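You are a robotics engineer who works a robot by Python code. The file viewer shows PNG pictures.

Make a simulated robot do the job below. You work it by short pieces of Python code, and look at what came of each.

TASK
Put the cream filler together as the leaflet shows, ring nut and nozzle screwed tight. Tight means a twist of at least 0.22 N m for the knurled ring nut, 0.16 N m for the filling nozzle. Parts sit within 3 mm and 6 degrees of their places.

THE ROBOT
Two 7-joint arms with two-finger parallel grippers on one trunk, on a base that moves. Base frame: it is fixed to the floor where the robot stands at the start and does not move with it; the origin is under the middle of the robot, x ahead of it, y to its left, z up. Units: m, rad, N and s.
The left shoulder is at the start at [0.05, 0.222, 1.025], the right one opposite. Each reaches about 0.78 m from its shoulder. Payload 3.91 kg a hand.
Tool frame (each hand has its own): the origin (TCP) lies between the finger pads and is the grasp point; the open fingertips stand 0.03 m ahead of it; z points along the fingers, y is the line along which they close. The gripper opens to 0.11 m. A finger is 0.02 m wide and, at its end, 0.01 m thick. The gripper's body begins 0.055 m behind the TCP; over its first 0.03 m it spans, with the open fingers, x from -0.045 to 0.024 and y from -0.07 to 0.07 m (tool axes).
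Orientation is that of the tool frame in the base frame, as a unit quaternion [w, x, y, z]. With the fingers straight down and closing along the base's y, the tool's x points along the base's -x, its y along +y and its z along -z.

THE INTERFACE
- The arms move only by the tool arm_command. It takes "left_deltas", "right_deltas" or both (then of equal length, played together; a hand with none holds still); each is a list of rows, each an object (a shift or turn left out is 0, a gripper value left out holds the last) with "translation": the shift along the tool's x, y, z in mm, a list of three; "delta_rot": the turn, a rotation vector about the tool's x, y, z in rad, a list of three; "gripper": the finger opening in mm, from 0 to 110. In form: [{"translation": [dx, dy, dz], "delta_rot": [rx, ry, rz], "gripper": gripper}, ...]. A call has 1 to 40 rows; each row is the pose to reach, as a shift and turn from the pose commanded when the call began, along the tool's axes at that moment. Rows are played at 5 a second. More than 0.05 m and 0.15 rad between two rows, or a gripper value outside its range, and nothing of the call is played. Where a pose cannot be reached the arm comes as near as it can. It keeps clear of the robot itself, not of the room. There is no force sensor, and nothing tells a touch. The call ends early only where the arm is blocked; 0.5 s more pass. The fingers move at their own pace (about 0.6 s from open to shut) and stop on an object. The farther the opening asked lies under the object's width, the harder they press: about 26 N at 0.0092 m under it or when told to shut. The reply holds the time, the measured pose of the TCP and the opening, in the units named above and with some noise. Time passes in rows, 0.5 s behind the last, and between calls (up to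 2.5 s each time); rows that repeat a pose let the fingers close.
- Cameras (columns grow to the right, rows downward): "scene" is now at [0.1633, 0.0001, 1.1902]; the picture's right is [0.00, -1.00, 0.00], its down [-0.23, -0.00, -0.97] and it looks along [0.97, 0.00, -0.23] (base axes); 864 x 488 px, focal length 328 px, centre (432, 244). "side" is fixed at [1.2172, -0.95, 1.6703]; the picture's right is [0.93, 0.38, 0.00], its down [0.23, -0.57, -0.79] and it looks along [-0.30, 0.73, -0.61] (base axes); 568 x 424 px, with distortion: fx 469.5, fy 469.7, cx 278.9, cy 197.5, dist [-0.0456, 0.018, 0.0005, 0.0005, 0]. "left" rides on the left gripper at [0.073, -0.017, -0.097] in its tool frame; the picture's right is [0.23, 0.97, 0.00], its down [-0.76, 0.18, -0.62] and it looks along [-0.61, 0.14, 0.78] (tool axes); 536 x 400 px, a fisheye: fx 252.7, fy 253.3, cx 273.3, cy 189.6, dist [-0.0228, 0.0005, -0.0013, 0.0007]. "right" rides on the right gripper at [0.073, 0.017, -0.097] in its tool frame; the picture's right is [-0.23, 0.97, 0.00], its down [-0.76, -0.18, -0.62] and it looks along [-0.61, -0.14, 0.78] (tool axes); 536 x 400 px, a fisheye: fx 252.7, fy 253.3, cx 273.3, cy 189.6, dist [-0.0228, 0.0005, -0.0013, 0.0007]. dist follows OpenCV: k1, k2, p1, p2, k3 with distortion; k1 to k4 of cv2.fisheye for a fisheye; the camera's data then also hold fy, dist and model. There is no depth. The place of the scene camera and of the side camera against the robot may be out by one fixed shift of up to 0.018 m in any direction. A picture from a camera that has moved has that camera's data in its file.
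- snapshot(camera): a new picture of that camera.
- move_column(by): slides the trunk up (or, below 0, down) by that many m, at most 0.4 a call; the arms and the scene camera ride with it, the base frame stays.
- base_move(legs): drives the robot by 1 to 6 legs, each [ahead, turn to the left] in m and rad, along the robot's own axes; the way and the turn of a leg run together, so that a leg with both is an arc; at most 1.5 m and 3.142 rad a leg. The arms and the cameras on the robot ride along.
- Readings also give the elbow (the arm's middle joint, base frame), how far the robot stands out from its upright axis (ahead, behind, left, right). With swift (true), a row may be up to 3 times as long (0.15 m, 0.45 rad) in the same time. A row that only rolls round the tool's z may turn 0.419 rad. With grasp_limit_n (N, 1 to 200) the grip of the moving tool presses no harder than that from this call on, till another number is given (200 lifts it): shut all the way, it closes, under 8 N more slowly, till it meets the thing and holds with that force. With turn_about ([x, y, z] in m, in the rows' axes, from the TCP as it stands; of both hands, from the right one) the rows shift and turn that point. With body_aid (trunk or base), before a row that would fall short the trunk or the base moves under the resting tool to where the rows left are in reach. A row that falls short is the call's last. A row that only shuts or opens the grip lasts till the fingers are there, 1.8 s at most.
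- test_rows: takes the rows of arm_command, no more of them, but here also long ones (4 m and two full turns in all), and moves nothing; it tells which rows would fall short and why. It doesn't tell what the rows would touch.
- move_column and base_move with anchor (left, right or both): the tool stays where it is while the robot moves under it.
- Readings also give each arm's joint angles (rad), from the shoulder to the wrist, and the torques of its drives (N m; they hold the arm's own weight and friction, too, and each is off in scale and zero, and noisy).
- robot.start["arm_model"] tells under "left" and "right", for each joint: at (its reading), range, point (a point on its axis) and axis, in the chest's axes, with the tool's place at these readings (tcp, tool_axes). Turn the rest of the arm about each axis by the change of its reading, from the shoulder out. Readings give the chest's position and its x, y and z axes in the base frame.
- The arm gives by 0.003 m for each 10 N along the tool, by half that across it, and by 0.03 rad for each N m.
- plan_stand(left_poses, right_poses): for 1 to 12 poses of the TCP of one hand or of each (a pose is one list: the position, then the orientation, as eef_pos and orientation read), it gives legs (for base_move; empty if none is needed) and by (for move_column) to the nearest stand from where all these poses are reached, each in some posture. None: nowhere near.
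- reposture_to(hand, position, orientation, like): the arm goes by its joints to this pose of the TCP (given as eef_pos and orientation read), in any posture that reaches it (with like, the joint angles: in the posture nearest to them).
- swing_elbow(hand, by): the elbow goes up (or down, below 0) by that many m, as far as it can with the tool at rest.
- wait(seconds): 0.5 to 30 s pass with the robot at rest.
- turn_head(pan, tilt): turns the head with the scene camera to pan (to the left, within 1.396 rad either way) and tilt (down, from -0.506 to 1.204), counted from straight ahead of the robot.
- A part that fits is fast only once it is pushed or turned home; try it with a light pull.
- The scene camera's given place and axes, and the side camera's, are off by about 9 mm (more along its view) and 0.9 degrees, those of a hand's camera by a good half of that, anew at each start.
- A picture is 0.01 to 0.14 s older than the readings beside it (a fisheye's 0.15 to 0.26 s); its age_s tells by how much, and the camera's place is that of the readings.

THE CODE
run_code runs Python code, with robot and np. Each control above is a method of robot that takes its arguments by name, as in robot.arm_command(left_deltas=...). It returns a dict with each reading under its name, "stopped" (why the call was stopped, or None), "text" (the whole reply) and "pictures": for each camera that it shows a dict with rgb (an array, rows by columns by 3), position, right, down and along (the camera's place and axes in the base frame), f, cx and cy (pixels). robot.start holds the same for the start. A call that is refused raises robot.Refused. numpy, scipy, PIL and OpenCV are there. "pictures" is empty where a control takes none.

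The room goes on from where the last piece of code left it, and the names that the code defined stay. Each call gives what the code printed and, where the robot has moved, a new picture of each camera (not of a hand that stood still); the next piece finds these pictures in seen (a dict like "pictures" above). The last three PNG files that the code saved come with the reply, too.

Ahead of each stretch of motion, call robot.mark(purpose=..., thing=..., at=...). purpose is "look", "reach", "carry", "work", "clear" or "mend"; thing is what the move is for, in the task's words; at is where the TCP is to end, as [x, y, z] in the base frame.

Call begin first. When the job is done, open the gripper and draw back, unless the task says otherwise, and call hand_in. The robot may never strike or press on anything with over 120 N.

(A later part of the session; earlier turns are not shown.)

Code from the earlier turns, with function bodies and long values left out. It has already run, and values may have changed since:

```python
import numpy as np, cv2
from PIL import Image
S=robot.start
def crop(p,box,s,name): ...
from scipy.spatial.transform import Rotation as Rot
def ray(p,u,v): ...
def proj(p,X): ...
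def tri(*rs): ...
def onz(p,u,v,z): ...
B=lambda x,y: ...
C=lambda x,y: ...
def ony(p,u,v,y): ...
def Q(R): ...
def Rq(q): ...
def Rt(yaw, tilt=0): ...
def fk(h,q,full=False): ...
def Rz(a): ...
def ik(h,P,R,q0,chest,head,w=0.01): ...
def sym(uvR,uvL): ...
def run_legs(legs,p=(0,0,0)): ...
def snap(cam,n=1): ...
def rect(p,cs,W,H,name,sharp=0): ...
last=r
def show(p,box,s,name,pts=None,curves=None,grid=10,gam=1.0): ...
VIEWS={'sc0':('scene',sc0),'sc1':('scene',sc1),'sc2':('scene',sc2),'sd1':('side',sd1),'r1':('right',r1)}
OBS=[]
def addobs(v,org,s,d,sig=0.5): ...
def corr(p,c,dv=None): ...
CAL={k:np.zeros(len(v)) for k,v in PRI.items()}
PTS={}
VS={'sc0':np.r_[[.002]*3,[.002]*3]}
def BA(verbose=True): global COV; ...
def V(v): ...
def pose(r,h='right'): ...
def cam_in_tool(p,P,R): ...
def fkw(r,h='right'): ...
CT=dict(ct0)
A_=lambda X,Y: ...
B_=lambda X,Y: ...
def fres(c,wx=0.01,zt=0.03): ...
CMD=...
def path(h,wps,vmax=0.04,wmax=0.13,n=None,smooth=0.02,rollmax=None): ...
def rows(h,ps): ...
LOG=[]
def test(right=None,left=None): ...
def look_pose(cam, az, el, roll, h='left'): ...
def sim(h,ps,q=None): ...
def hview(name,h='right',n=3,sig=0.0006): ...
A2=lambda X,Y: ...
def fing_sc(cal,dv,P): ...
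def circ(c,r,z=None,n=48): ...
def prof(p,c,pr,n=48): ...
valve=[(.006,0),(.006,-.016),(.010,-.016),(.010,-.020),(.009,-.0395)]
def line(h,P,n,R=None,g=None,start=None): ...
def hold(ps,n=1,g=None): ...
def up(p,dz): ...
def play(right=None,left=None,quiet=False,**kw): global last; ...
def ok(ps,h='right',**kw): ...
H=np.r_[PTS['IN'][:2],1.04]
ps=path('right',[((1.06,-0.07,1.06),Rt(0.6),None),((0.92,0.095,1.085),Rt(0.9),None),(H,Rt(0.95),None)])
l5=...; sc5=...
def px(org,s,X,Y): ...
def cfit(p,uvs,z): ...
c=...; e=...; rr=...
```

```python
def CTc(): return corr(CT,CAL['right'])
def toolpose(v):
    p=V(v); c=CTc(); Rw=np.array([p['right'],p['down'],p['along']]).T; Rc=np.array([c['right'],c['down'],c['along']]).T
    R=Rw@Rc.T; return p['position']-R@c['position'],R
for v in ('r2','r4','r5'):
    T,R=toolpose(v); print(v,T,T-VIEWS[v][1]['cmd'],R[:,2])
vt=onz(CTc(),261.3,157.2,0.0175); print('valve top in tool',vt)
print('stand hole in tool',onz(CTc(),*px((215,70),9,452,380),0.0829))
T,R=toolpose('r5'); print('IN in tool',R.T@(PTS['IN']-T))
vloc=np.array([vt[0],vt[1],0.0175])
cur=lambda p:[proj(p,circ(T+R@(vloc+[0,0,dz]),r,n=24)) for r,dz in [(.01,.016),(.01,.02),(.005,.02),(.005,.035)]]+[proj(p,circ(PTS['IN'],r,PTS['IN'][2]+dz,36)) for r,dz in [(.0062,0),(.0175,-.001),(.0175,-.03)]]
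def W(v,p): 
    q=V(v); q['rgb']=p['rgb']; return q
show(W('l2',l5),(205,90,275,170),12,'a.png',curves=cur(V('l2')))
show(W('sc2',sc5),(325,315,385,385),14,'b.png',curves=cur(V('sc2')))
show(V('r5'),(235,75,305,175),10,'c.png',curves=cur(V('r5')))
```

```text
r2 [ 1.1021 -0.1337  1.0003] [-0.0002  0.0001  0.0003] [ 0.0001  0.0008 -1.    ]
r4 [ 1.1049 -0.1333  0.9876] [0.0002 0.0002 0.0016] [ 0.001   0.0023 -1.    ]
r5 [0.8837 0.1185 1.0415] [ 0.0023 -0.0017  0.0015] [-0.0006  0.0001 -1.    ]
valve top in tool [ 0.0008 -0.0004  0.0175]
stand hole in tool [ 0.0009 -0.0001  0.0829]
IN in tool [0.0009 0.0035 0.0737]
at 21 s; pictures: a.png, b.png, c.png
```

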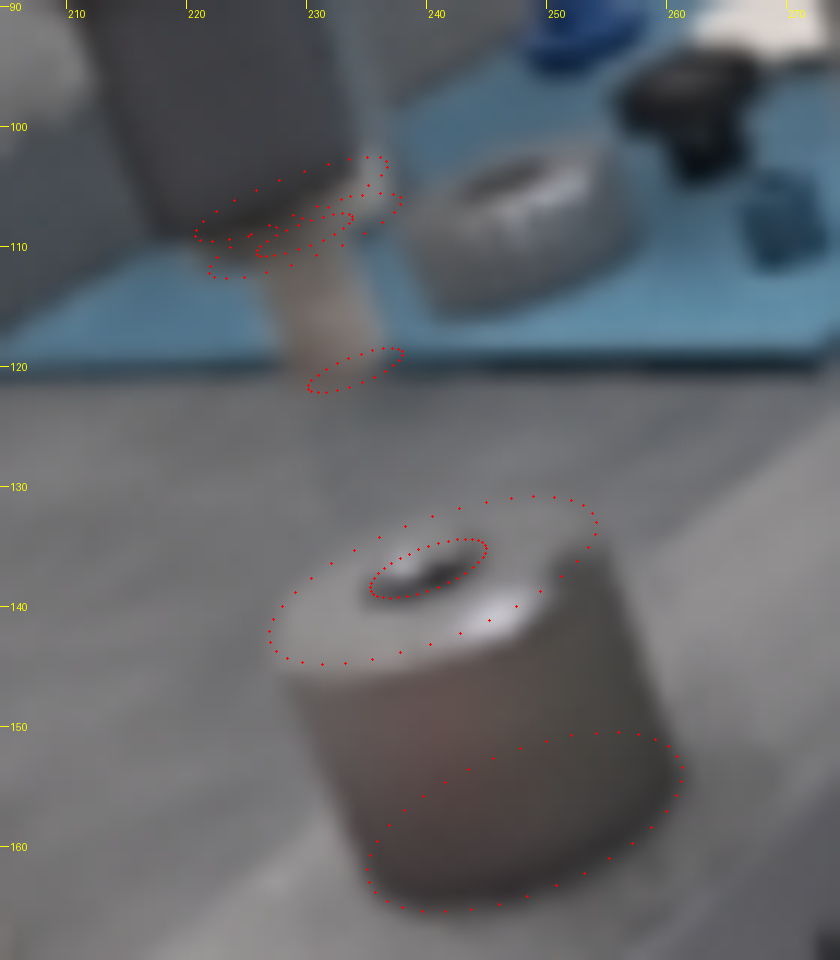

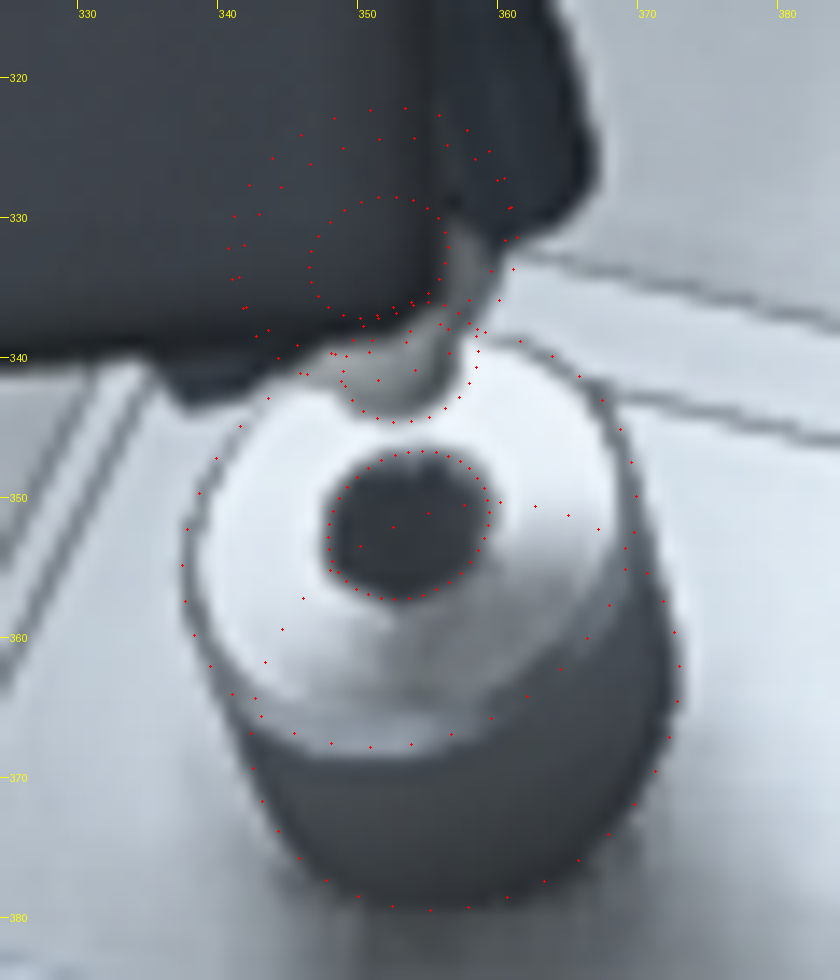

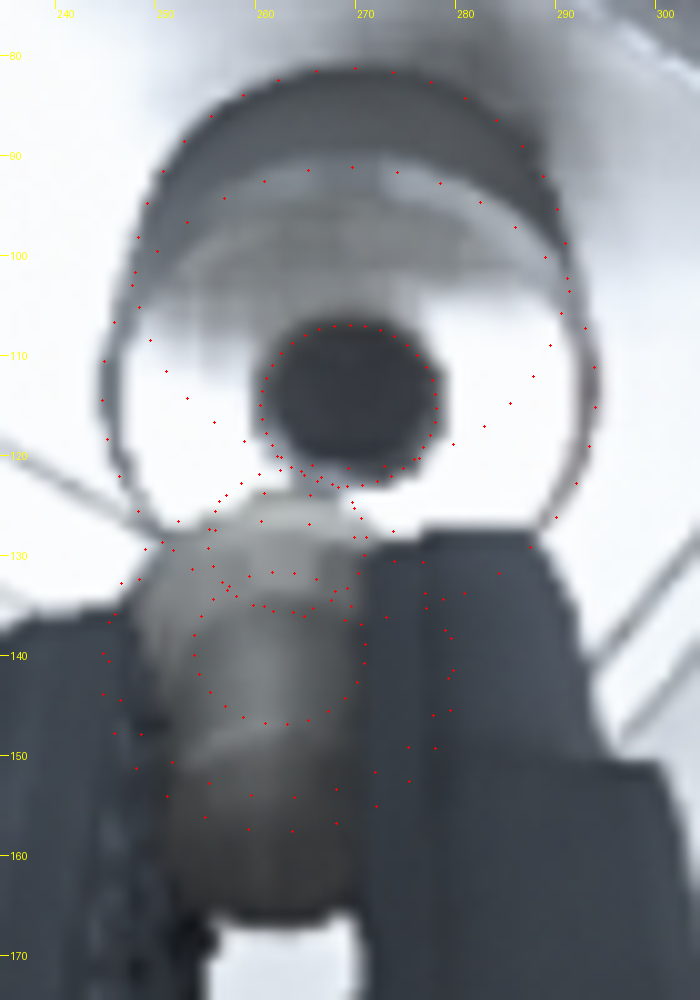

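```python
Rw=CMD['right'][1]; P1=CMD['right'][0]+Rw@[0.0012,0.0038,0.018]
r=play(right=[(CMD['right'][0]+Rw@[0.001,0.003,0.010],Rw,2),(P1,Rw,2)])
r6=hview('r6'); l6=snap('left',5); sc6=snap('scene',3)
ax=lambda p,c,z0,z1,r,d:[proj(p,[[c[0]+s*r*d[0],c[1]+s*r*d[1],z] for z in np.linspace(z0,z1,12)]) for s in (-1,1)]
def perp(p,c):
    d=np.array(c[:2])-p['position'][:2]; d/=np.linalg.norm(d); return np.array([-d[1],d[0]])
def tube(p,c,z0,z1,r): return ax(p,c,z0,z1,r,perp(p,c))
c=PTS['IN']
show(W('l2',l6),(210,100,270,160),14,'a.png',curves=tube(V('l2'),c,c[2],c[2]+.03,.005)+tube(V('l2'),c,c[2]-.03,c[2],.0175))
show(W('sc2',sc6),(325,315,385,385),14,'b.png',curves=tube(V('sc2'),c,c[2],c[2]+.03,.005))
show(r6,(230,85,300,175),11,'c.png')
```

```text
right t 21.7 cmd [0.8776 0.1215 1.022 ] err mm [-0.1 -0.4  0.3] fk [-0.2  1.1 -0. ] rot [ 0.001 -0.002  0.001] gap 0.0115 
   q [1.911, 0.119, -1.84, 1.861, 1.843, -1.267, 1.213] tau [9.25, 2.16, 7.1, -0.56, -0.07, 0.12, 0.0] chest z 1.1984
r6 tcp [0.8776 0.1215 1.0224] cands-cmd mm [[0.5, -0.6, 1.4], [-0.1, -0.4, 0.3], [-0.2, 1.1, -0.0]] rot [ 0.0012 -0.0002  0.0016]
at 22 s; pictures: scene, right, side, a.png, b.png, c.png
```

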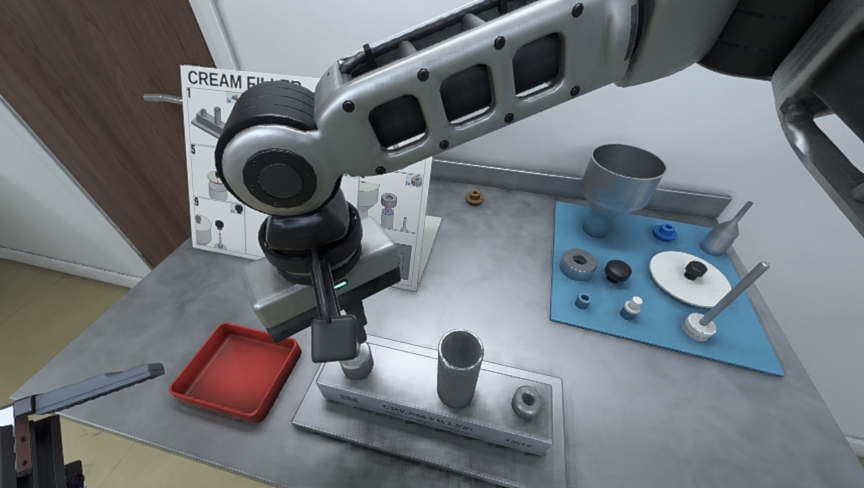

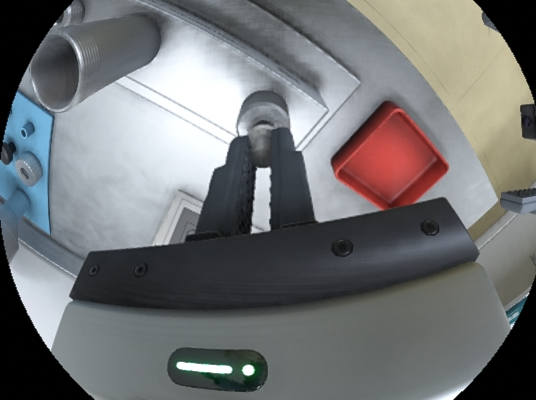

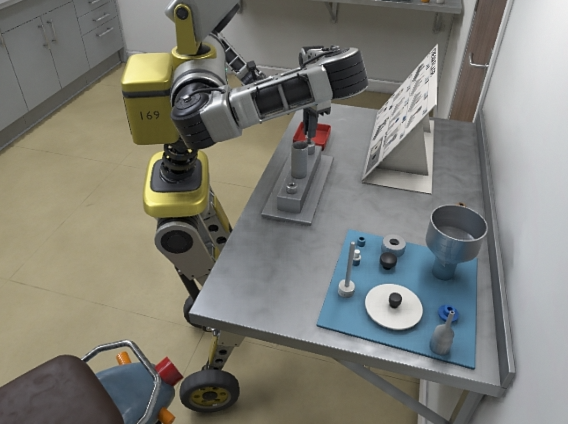

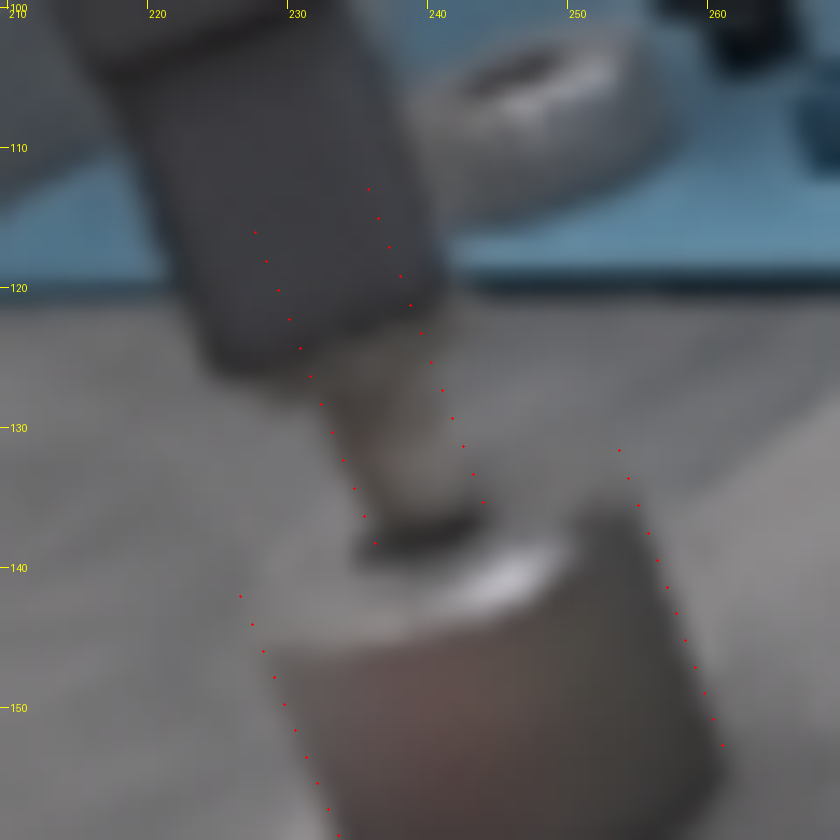

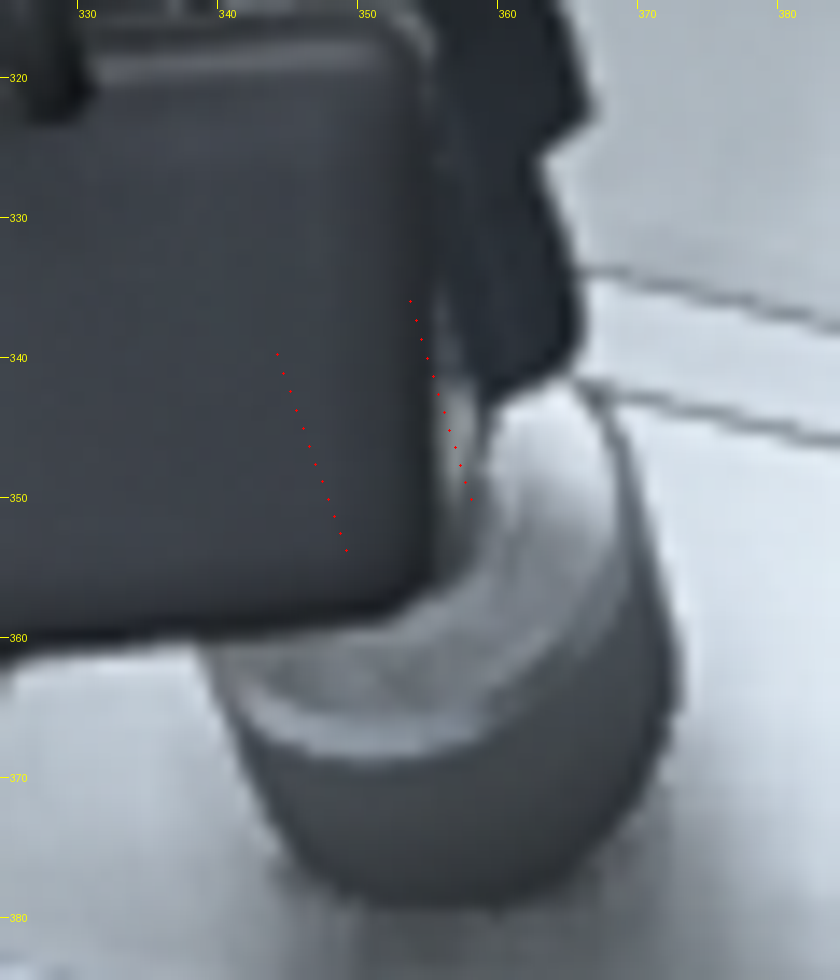

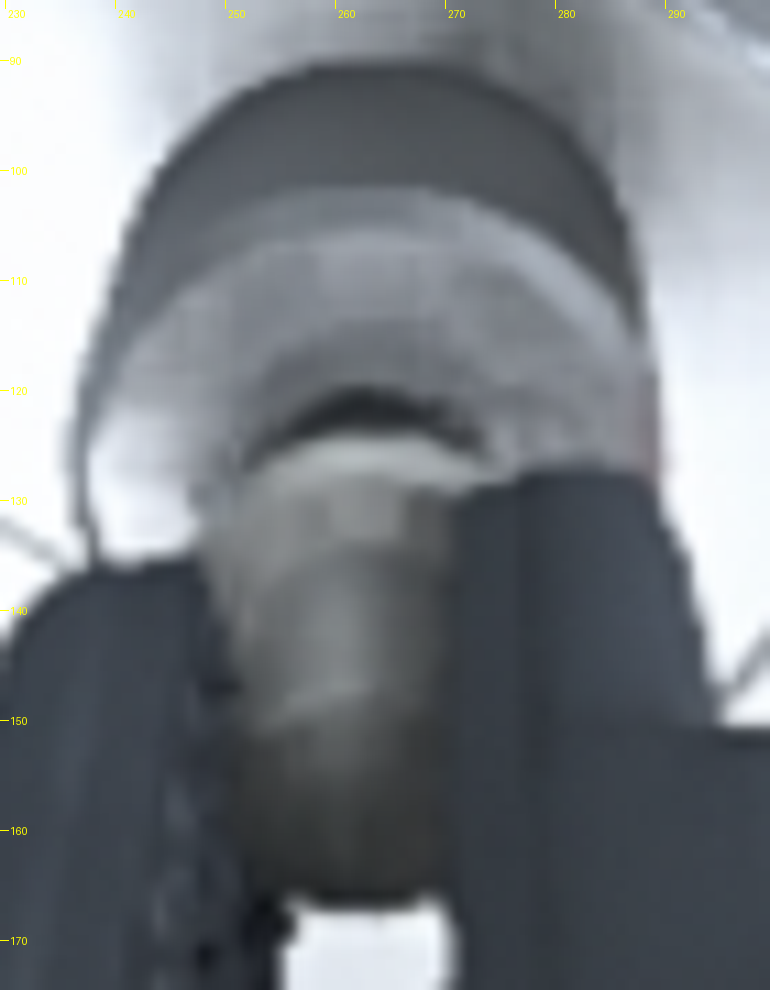

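```python
P1=CMD['right'][0].copy()
r=play(right=[(up(P1,-d),Rw,2) for d in (0.005,0.011,0.016,0.019,0.021)])
r7=hview('r7'); l7=snap('left',5)
def track(a,b,box,guess=(0,0),rad=25):
    ga=cv2.cvtColor(a['rgb'],cv2.COLOR_RGB2GRAY).astype(np.float32); gb=cv2.cvtColor(b['rgb'],cv2.COLOR_RGB2GRAY).astype(np.float32)
    x0,y0,x1,y1=box; t=ga[y0:y1,x0:x1]; X0=max(0,int(x0+guess[0]-rad));Y0=max(0,int(y0+guess[1]-rad))
    m=cv2.matchTemplate(gb[Y0:int(y1+guess[1]+rad),X0:int(x1+guess[0]+rad)],t,cv2.TM_CCOEFF_NORMED)
    j,i=np.unravel_index(m.argmax(),m.shape)
    def sub(a,b,c): return 0.5*(a-c)/(a-2*b+c)
    try: dx=sub(m[j,i-1],m[j,i],m[j,i+1]);dy=sub(m[j-1,i],m[j,i],m[j+1,i])
    except IndexError: dx=dy=0
    return np.array([X0+i+dx-x0,Y0+j+dy-y0]),float(m.max())
def pair(ps,box,s,name,gam=1.0):
    ims=[]
    for p in ps:
        show(p,box,s,'t.png',gam=gam); ims.append(np.array(Image.open('t.png')))
    import os; os.remove('t.png')
    Image.fromarray(np.hstack(ims)).save(name)
pair([l6,l7],(205,85,270,165),10,'a.png');pair([r6,r7],(225,85,300,175),9,'b.png')
print(track(l6,l7,(214,92,234,110),(5,15)), proj(V('l2'),[up(P1,-.01),up(P1,-.031)]))
```

```text
right t 23.1 cmd [0.8776 0.1215 1.001 ] err mm [0.6 0.  4.4] fk [ 0.2 -0.6  3.6] rot [ 0.    -0.004  0.001] gap 0.0115 
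   q [1.897, 0.105, -1.881, 1.861, 1.817, -1.227, 1.222] tau [6.41, 0.96, 4.41, -0.34, -0.02, 0.48, -0.11] chest z 1.1973
r7 tcp [0.878  0.121  1.0051] cands-cmd mm [[0.5, -0.7, 4.3], [0.6, 0.0, 4.4], [0.2, -0.6, 3.6]] rot [ 0.0004 -0.0032  0.0008]
(array([ 5.7598, 14.4015]), 0.8618441820144653) [[227.975  104.187 ]
 [234.0698 120.44  ]]
at 23 s; pictures: scene, right, side, a.png, b.png
```

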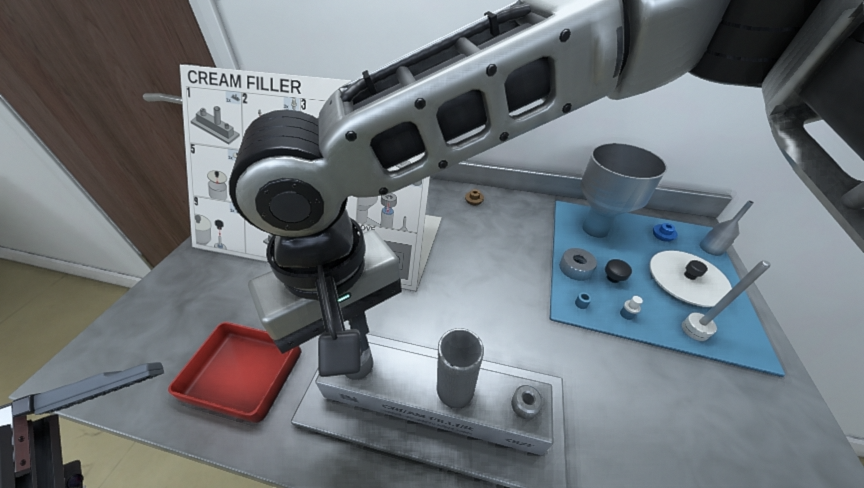

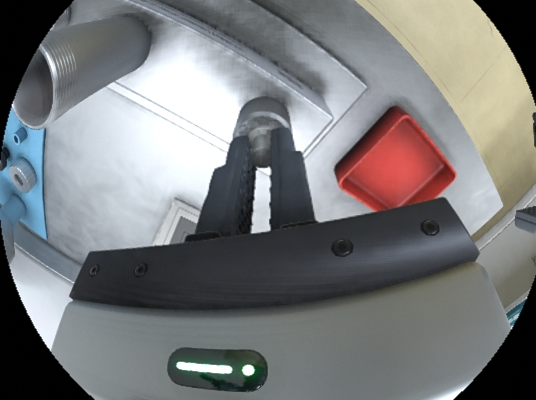

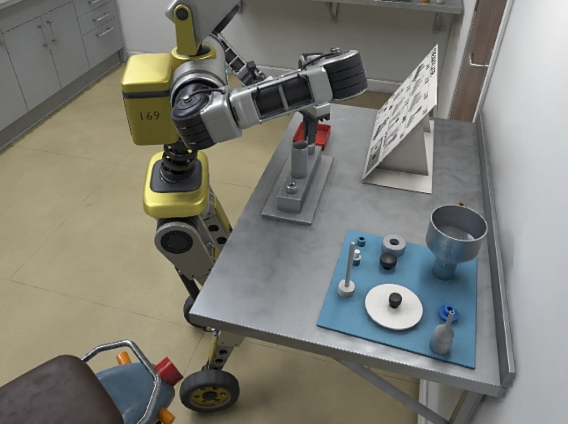

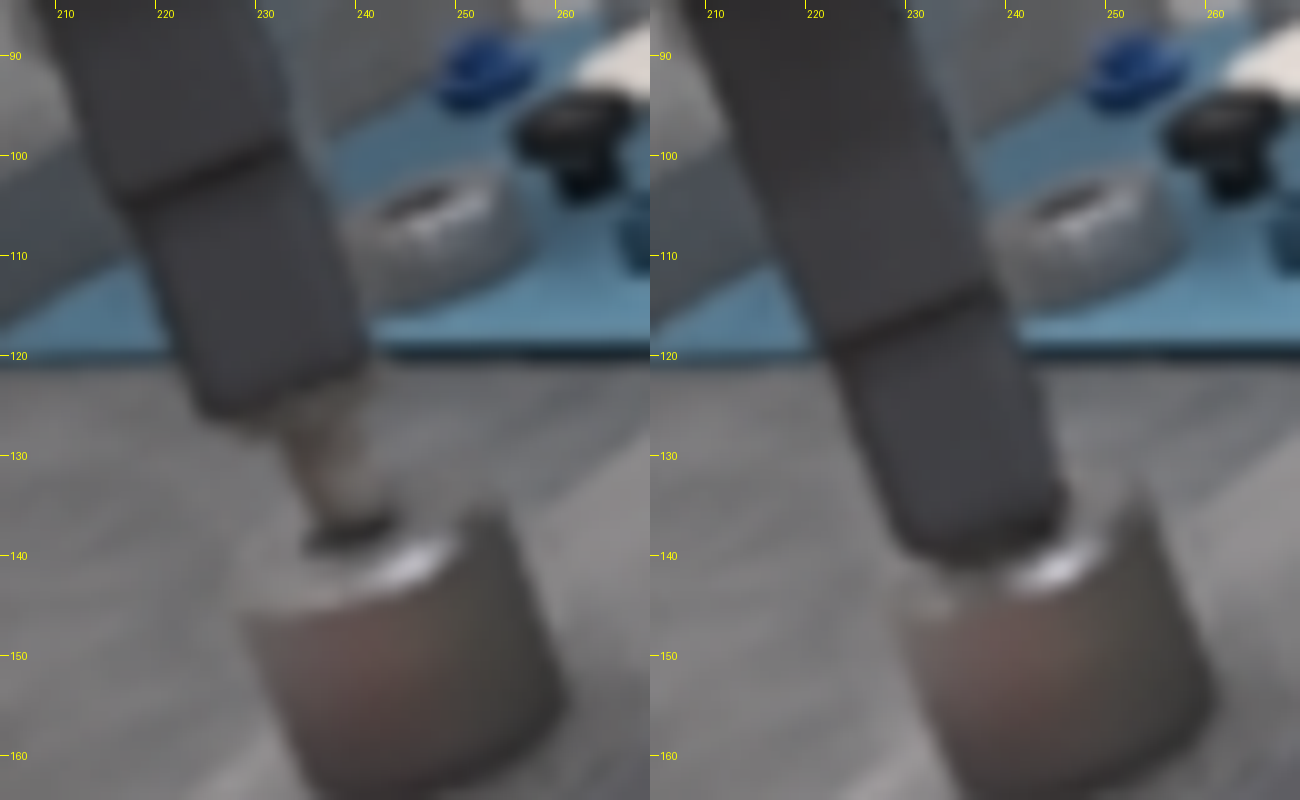

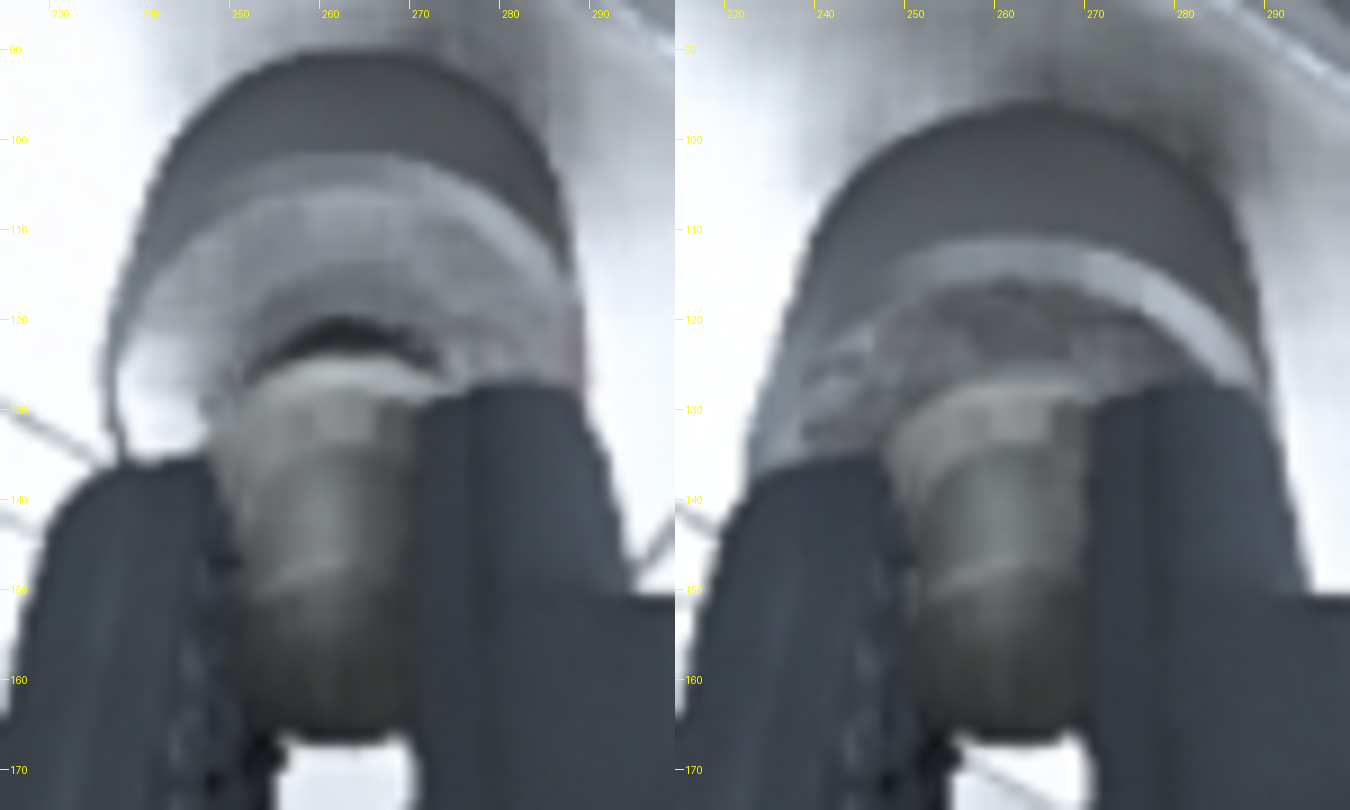

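```python
P1=CMD['right'][0].copy()
robot.mark(purpose="clear",thing="first valve",at=[P1[0],P1[1],1.05])
r=play(right=[(up(P1,0.003),Rw,2),(up(P1,0.003),Rw,30)],quiet=True)
G=np.r_[PTS['v2'][:2],0.941]
ps=path('right',[(up(P1,0.075),Rw,34),((1.07,-0.15,1.08),Rt(0.8),34),(up(G,0.07),Rt(0.8),34),(up(G,0.012),Rt(0.8),34)],smooth=0.012)+[(up(G,0.003),Rt(0.8),34),(G,Rt(0.8),34)]
print(np.array([p[0] for p in ps]))
if ok(ps):
    robot.mark(purpose="reach",thing="second valve",at=G.tolist())
    r=play(right=ps)
    r8=hview('r8'); l8=snap('left',5)
    show(V('r8'),(200,85,320,195),8,'a.png',curves=prof(V('r8'),PTS['v2'],valve)); show(l8,(205,95,275,170),10,'b.png')
```

```text
[[ 0.8776  0.1215  1.0168]
 [ 0.8776  0.1214  1.0518]
 [ 0.8861  0.1094  1.0755]
 [ 0.9079  0.0787  1.0766]
 [ 0.93    0.0475  1.0771]
 [ 0.9522  0.0162  1.0776]
 [ 0.9743 -0.015   1.078 ]
 [ 0.9964 -0.0462  1.0785]
 [ 1.0186 -0.0775  1.0789]
 [ 1.0407 -0.1087  1.0794]
 [ 1.0627 -0.1396  1.0791]
 [ 1.0807 -0.1635  1.0606]
 [ 1.0966 -0.1834  1.032 ]
 [ 1.1077 -0.1973  1.0005]
 [ 1.1082 -0.198   0.9658]
 [ 1.1082 -0.198   0.953 ]
 [ 1.1082 -0.198   0.944 ]
 [ 1.1082 -0.198   0.941 ]]
right t 27.9 cmd [ 1.1082 -0.198   0.941 ] err mm [-0.  -0.3  0. ] fk [-0.3  0.   0. ] rot [-0.001  0.002  0.001] gap 0.0338 
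   q [1.834, 1.307, -2.112, 1.974, 1.52, -1.283, 0.363] tau [6.29, -2.22, 7.14, 0.4, -0.06, 0.1, -0.01] chest z 1.1998
r8 tcp [ 1.1081 -0.1981  0.941 ] cands-cmd mm [[-0.3, -0.0, 0.1], [-0.0, -0.3, 0.0], [-0.3, 0.0, 0.0]] rot [ 0.0001 -0.0008  0.0019]
at 28 s; pictures: scene, right, side, a.png, b.png
```

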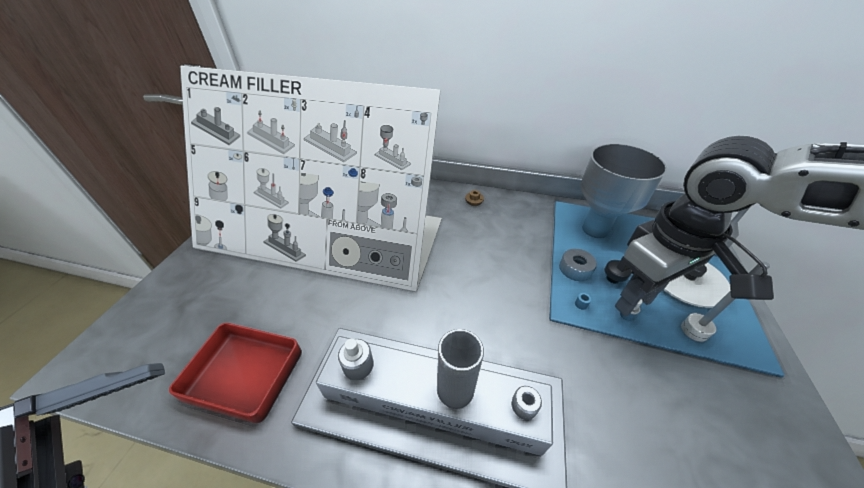

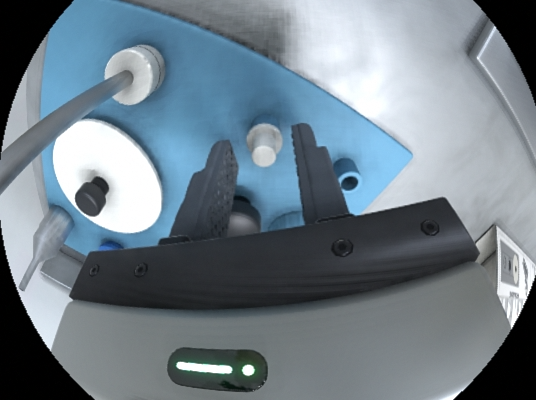

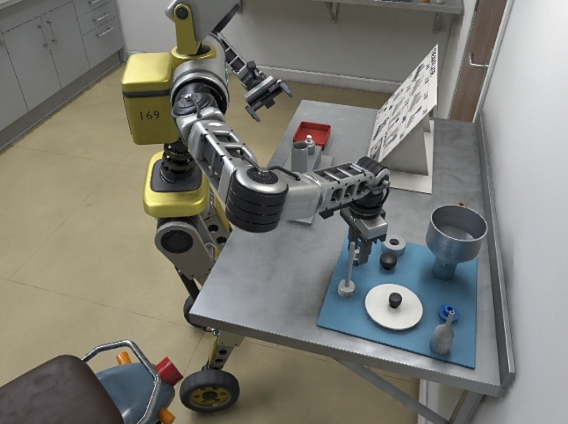

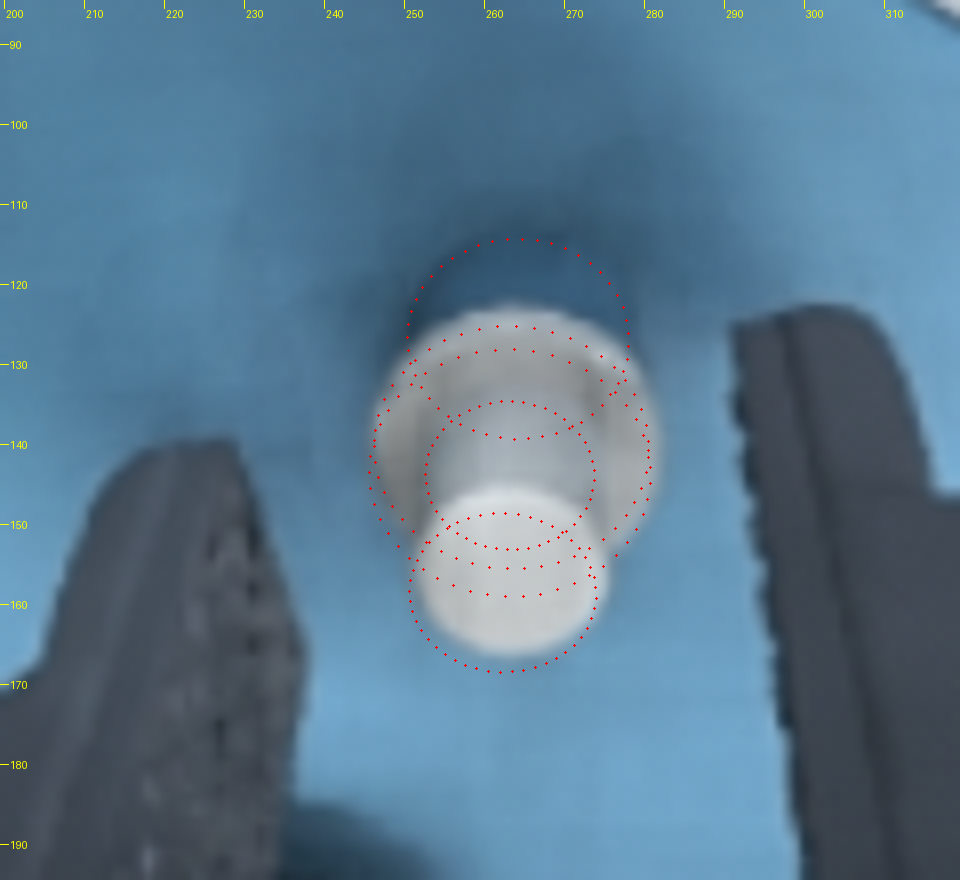

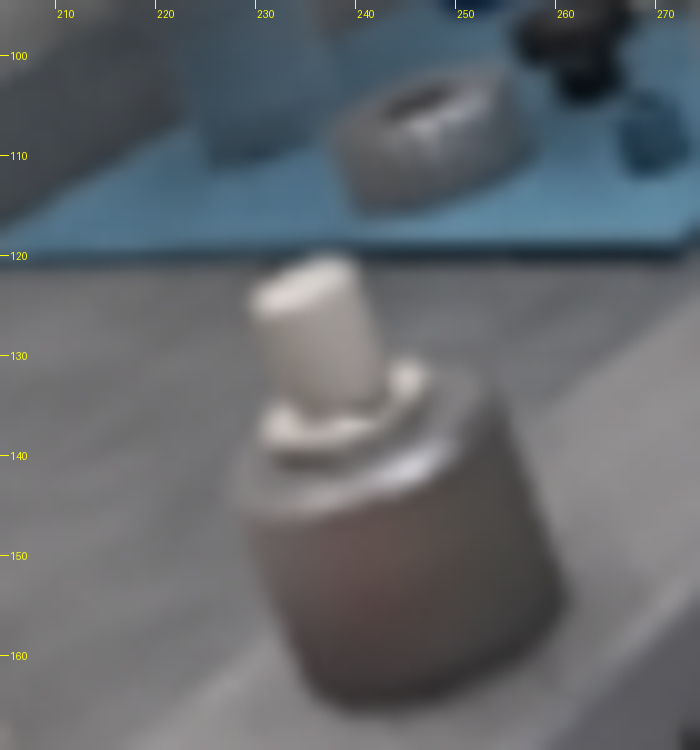

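```python
R=Rt(0.8)
r=play(right=hold((G,R,2),2))
r9=hview('r9')
H=np.array([PTS['OUT'][0]-0.002,PTS['OUT'][1]+0.001,1.022])
pre=[(up(G,0.006),R,2),(up(G,0.02),R,2)]
sv=CMD['right']; CMD['right']=[up(G,0.02),R,2]
ps=pre+path('right',[(up(G,0.07),R,2),((0.95,-0.098,1.055),R,2),(H,R,2)],smooth=0.015); CMD['right']=sv
robot.mark(purpose="carry",thing="second valve to the OUT port",at=[H[0],H[1],0.994])
if ok(ps) and 0.009<r['right_finger_gap']<0.014:
    r=play(right=ps)
    r10=hview('r10'); l10=snap('left',5); sc10=snap('scene',3)
    c=PTS['OUT']
    show(V('r10'),(200,30,450,200),6,'a.png',pts=proj(V('r10'),[PTS[k] for k in PTS]))
    show(W('l2',l10),(285,50,340,115),14,'b.png',curves=tube(V('l2'),c,c[2],c[2]+.035,.005)+tube(V('l2'),c,c[2]-.02,c[2],.0135))
    show(W('sc2',sc10),(495,360,560,425),14,'c.png',curves=tube(V('sc2'),c,c[2],c[2]+.03,.005))
```

```text
right t 28.6 cmd [ 1.1082 -0.198   0.941 ] err mm [ 0.2 -0.7  1.3] fk [-1.4  0.2 -0. ] rot [-0.001  0.002  0.001] gap 0.0116 
   q [1.834, 1.307, -2.112, 1.976, 1.522, -1.285, 0.363] tau [6.16, -2.02, 7.33, 0.46, 0.03, -0.02, -0.06] chest z 1.1998
r9 tcp [ 1.1079 -0.1982  0.9415] cands-cmd mm [[-0.2, -0.0, 0.6], [0.2, -0.7, 1.3], [-1.4, 0.2, -0.0]] rot [ 0.0002 -0.0011  0.0018]
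right t 31.6 cmd [ 0.9007 -0.0674  1.022 ] err mm [-0.4 -1.1  0.5] fk [-0.2 -0.9 -0.6] rot [-0.001  0.002  0.001] gap 0.0116 
   q [1.993, 0.777, -1.925, 2.499, 1.716, -1.306, 1.358] tau [6.73, -0.14, 5.38, -0.58, 0.04, -0.03, -0.08] chest z 1.1981
r10 tcp [ 0.9004 -0.0682  1.0219] cands-cmd mm [[-0.3, -1.1, -0.3], [-0.4, -1.1, 0.5], [-0.2, -0.9, -0.6]] rot [-0.0004  0.0007  0.0029]
at 32 s; pictures: scene, right, side, a.png, b.png, c.png
```

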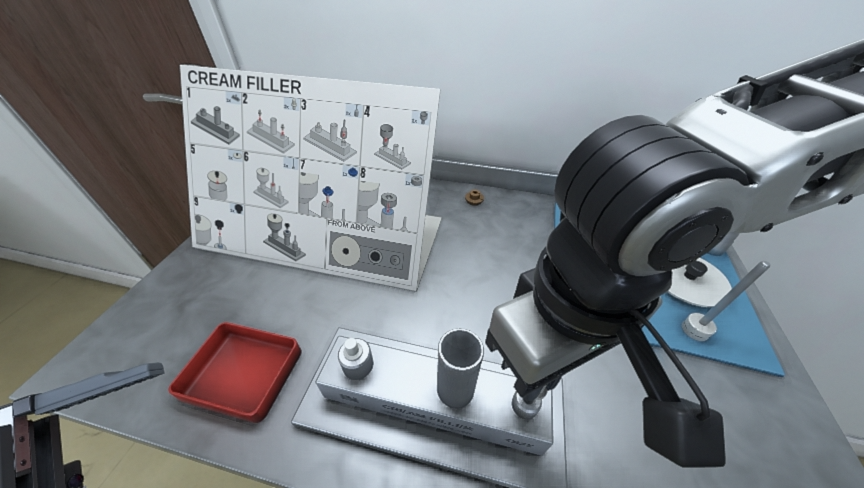

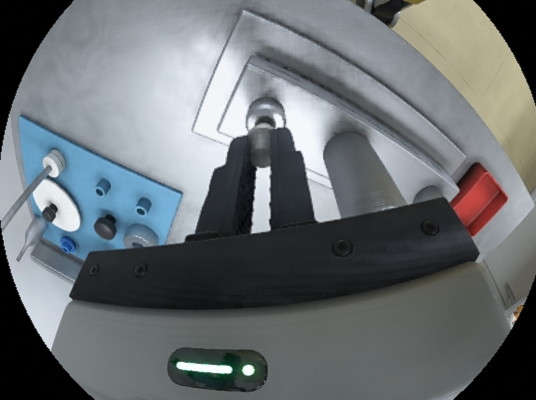

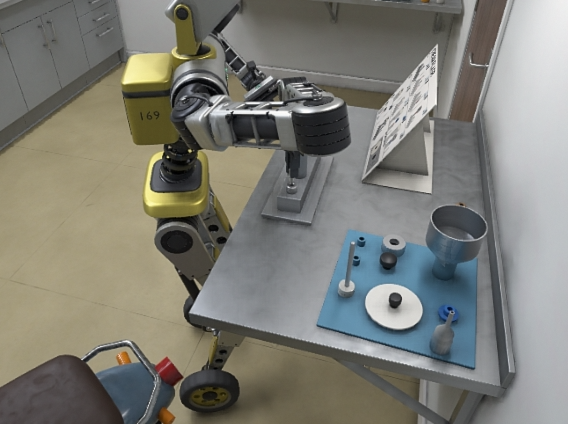

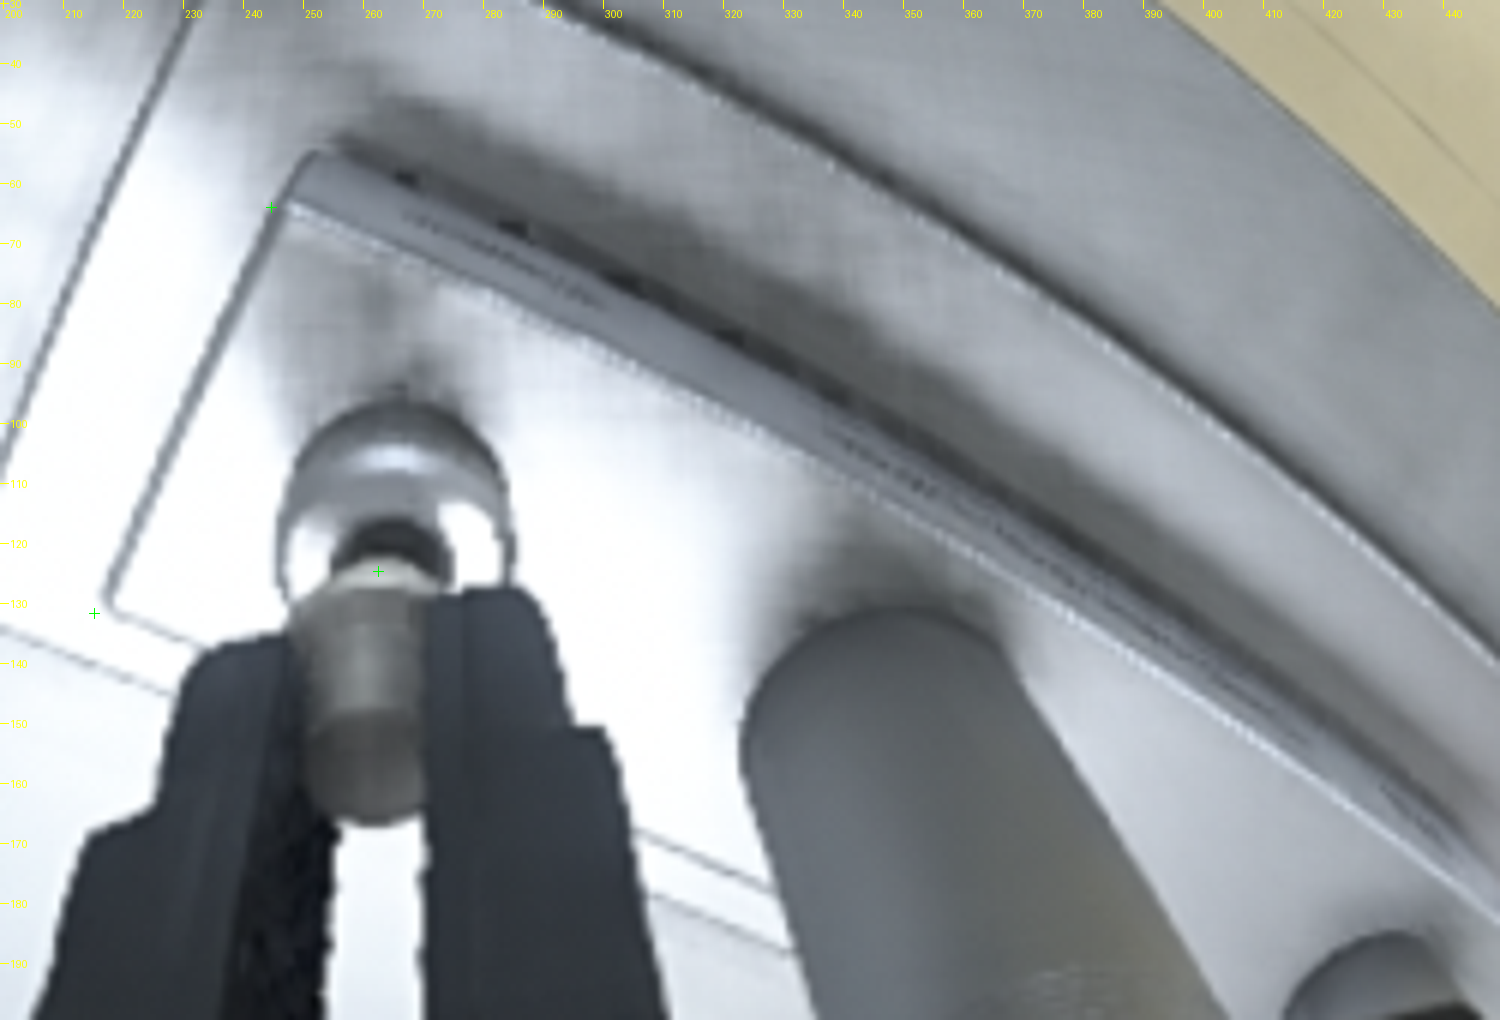

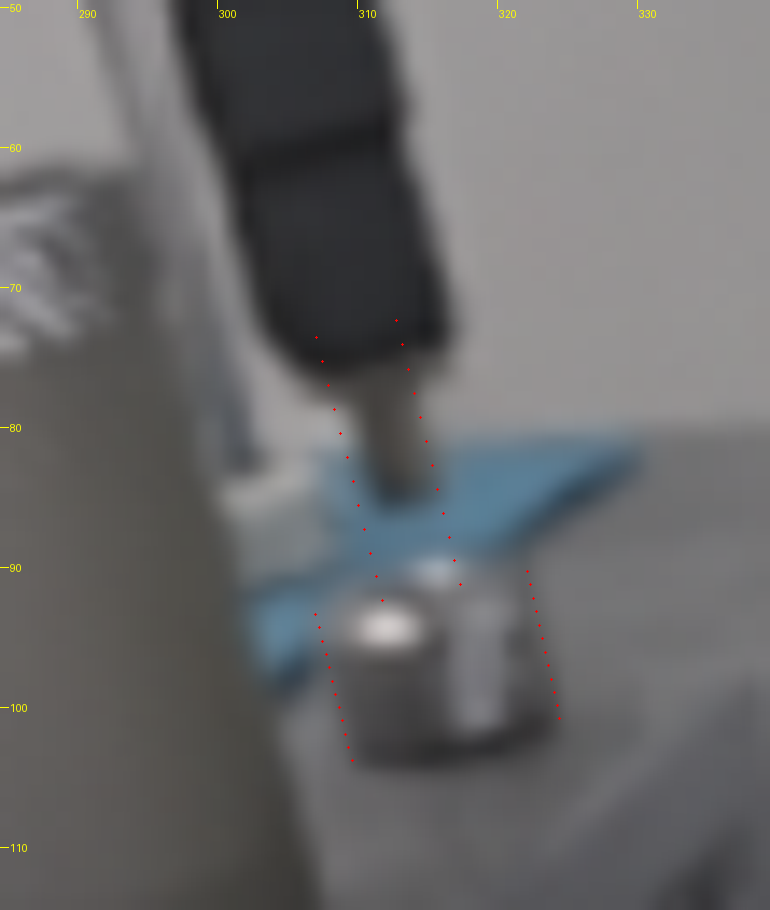

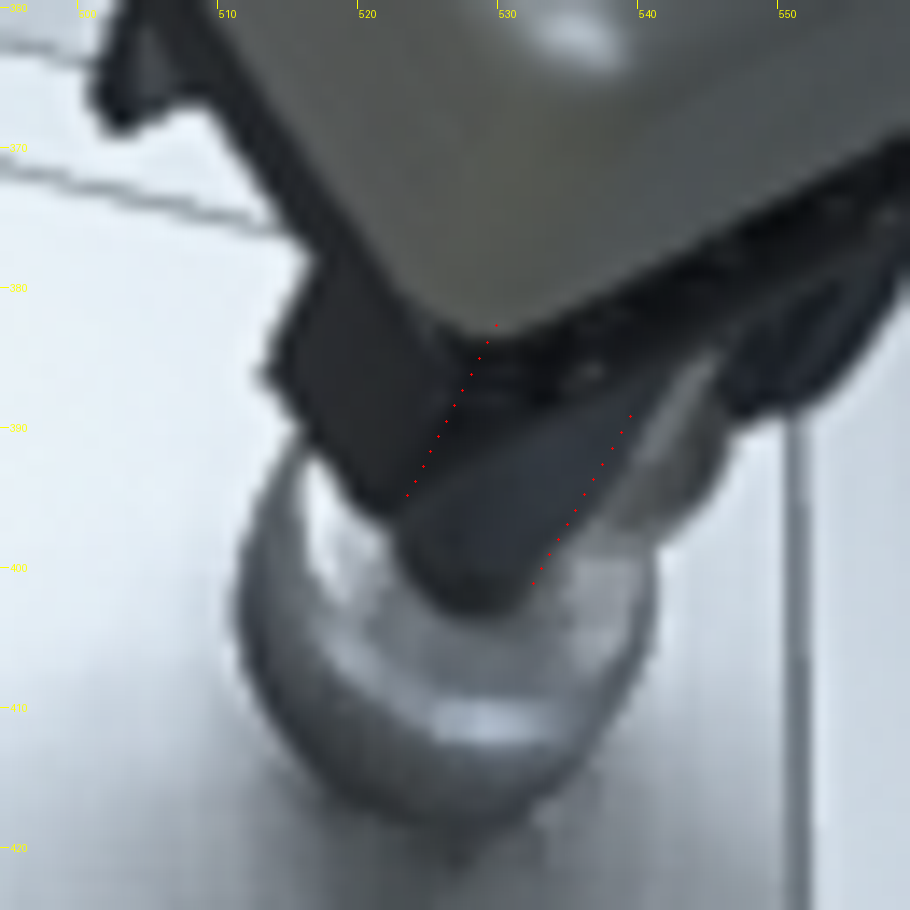

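```python
addobs('r10',(200,30),6,dict(OUT=(394,571),bBR=(106,608),bFR=(288,203)),0.5); VS['r10']=np.r_[[.003]*3,[.003]*3]
BA(False); T,Rr=toolpose('r10'); d=Rr.T@(PTS['OUT']-T); print(T-CMD['right'][0],d,onz(CTc(),261.7,157.0,0.0175))
P1=CMD['right'][0]+R@[-0.0002,0.0011,0]
seat=d[2]-0.0372
ps=[(up(P1,-x),R,2) for x in (0.005,0.011,0.017,0.023,seat,seat+0.0025)]
if ok(ps):
    r=play(right=ps); r11=hview('r11'); l11=snap('left',5)
    pair([l10,l11],(290,50,340,115),12,'a.png');pair([r7,r11],(225,85,300,175),9,'b.png')
```

```text
[ 0.001  -0.0019 -0.0003] [-0.0015  0.0001  0.0642] [ 0.0009 -0.0002  0.0175]
right t 32.9 cmd [ 0.9    -0.0665  0.9925] err mm [1.  0.4 2.2] fk [0.4 0.1 2.3] rot [-0.002 -0.001  0.004] gap 0.0116 
   q [1.92, 0.752, -1.981, 2.494, 1.595, -1.271, 1.393] tau [5.5, -0.89, 4.35, -0.06, -0.13, 0.37, -0.06] chest z 1.1983
r11 tcp [ 0.9005 -0.0666  0.994 ] cands-cmd mm [[0.4, -0.7, 1.7], [1.0, 0.4, 2.2], [0.4, 0.1, 2.3]] rot [-0.0022 -0.0002  0.0033]
at 33 s; pictures: scene, right, side, a.png, b.png
```

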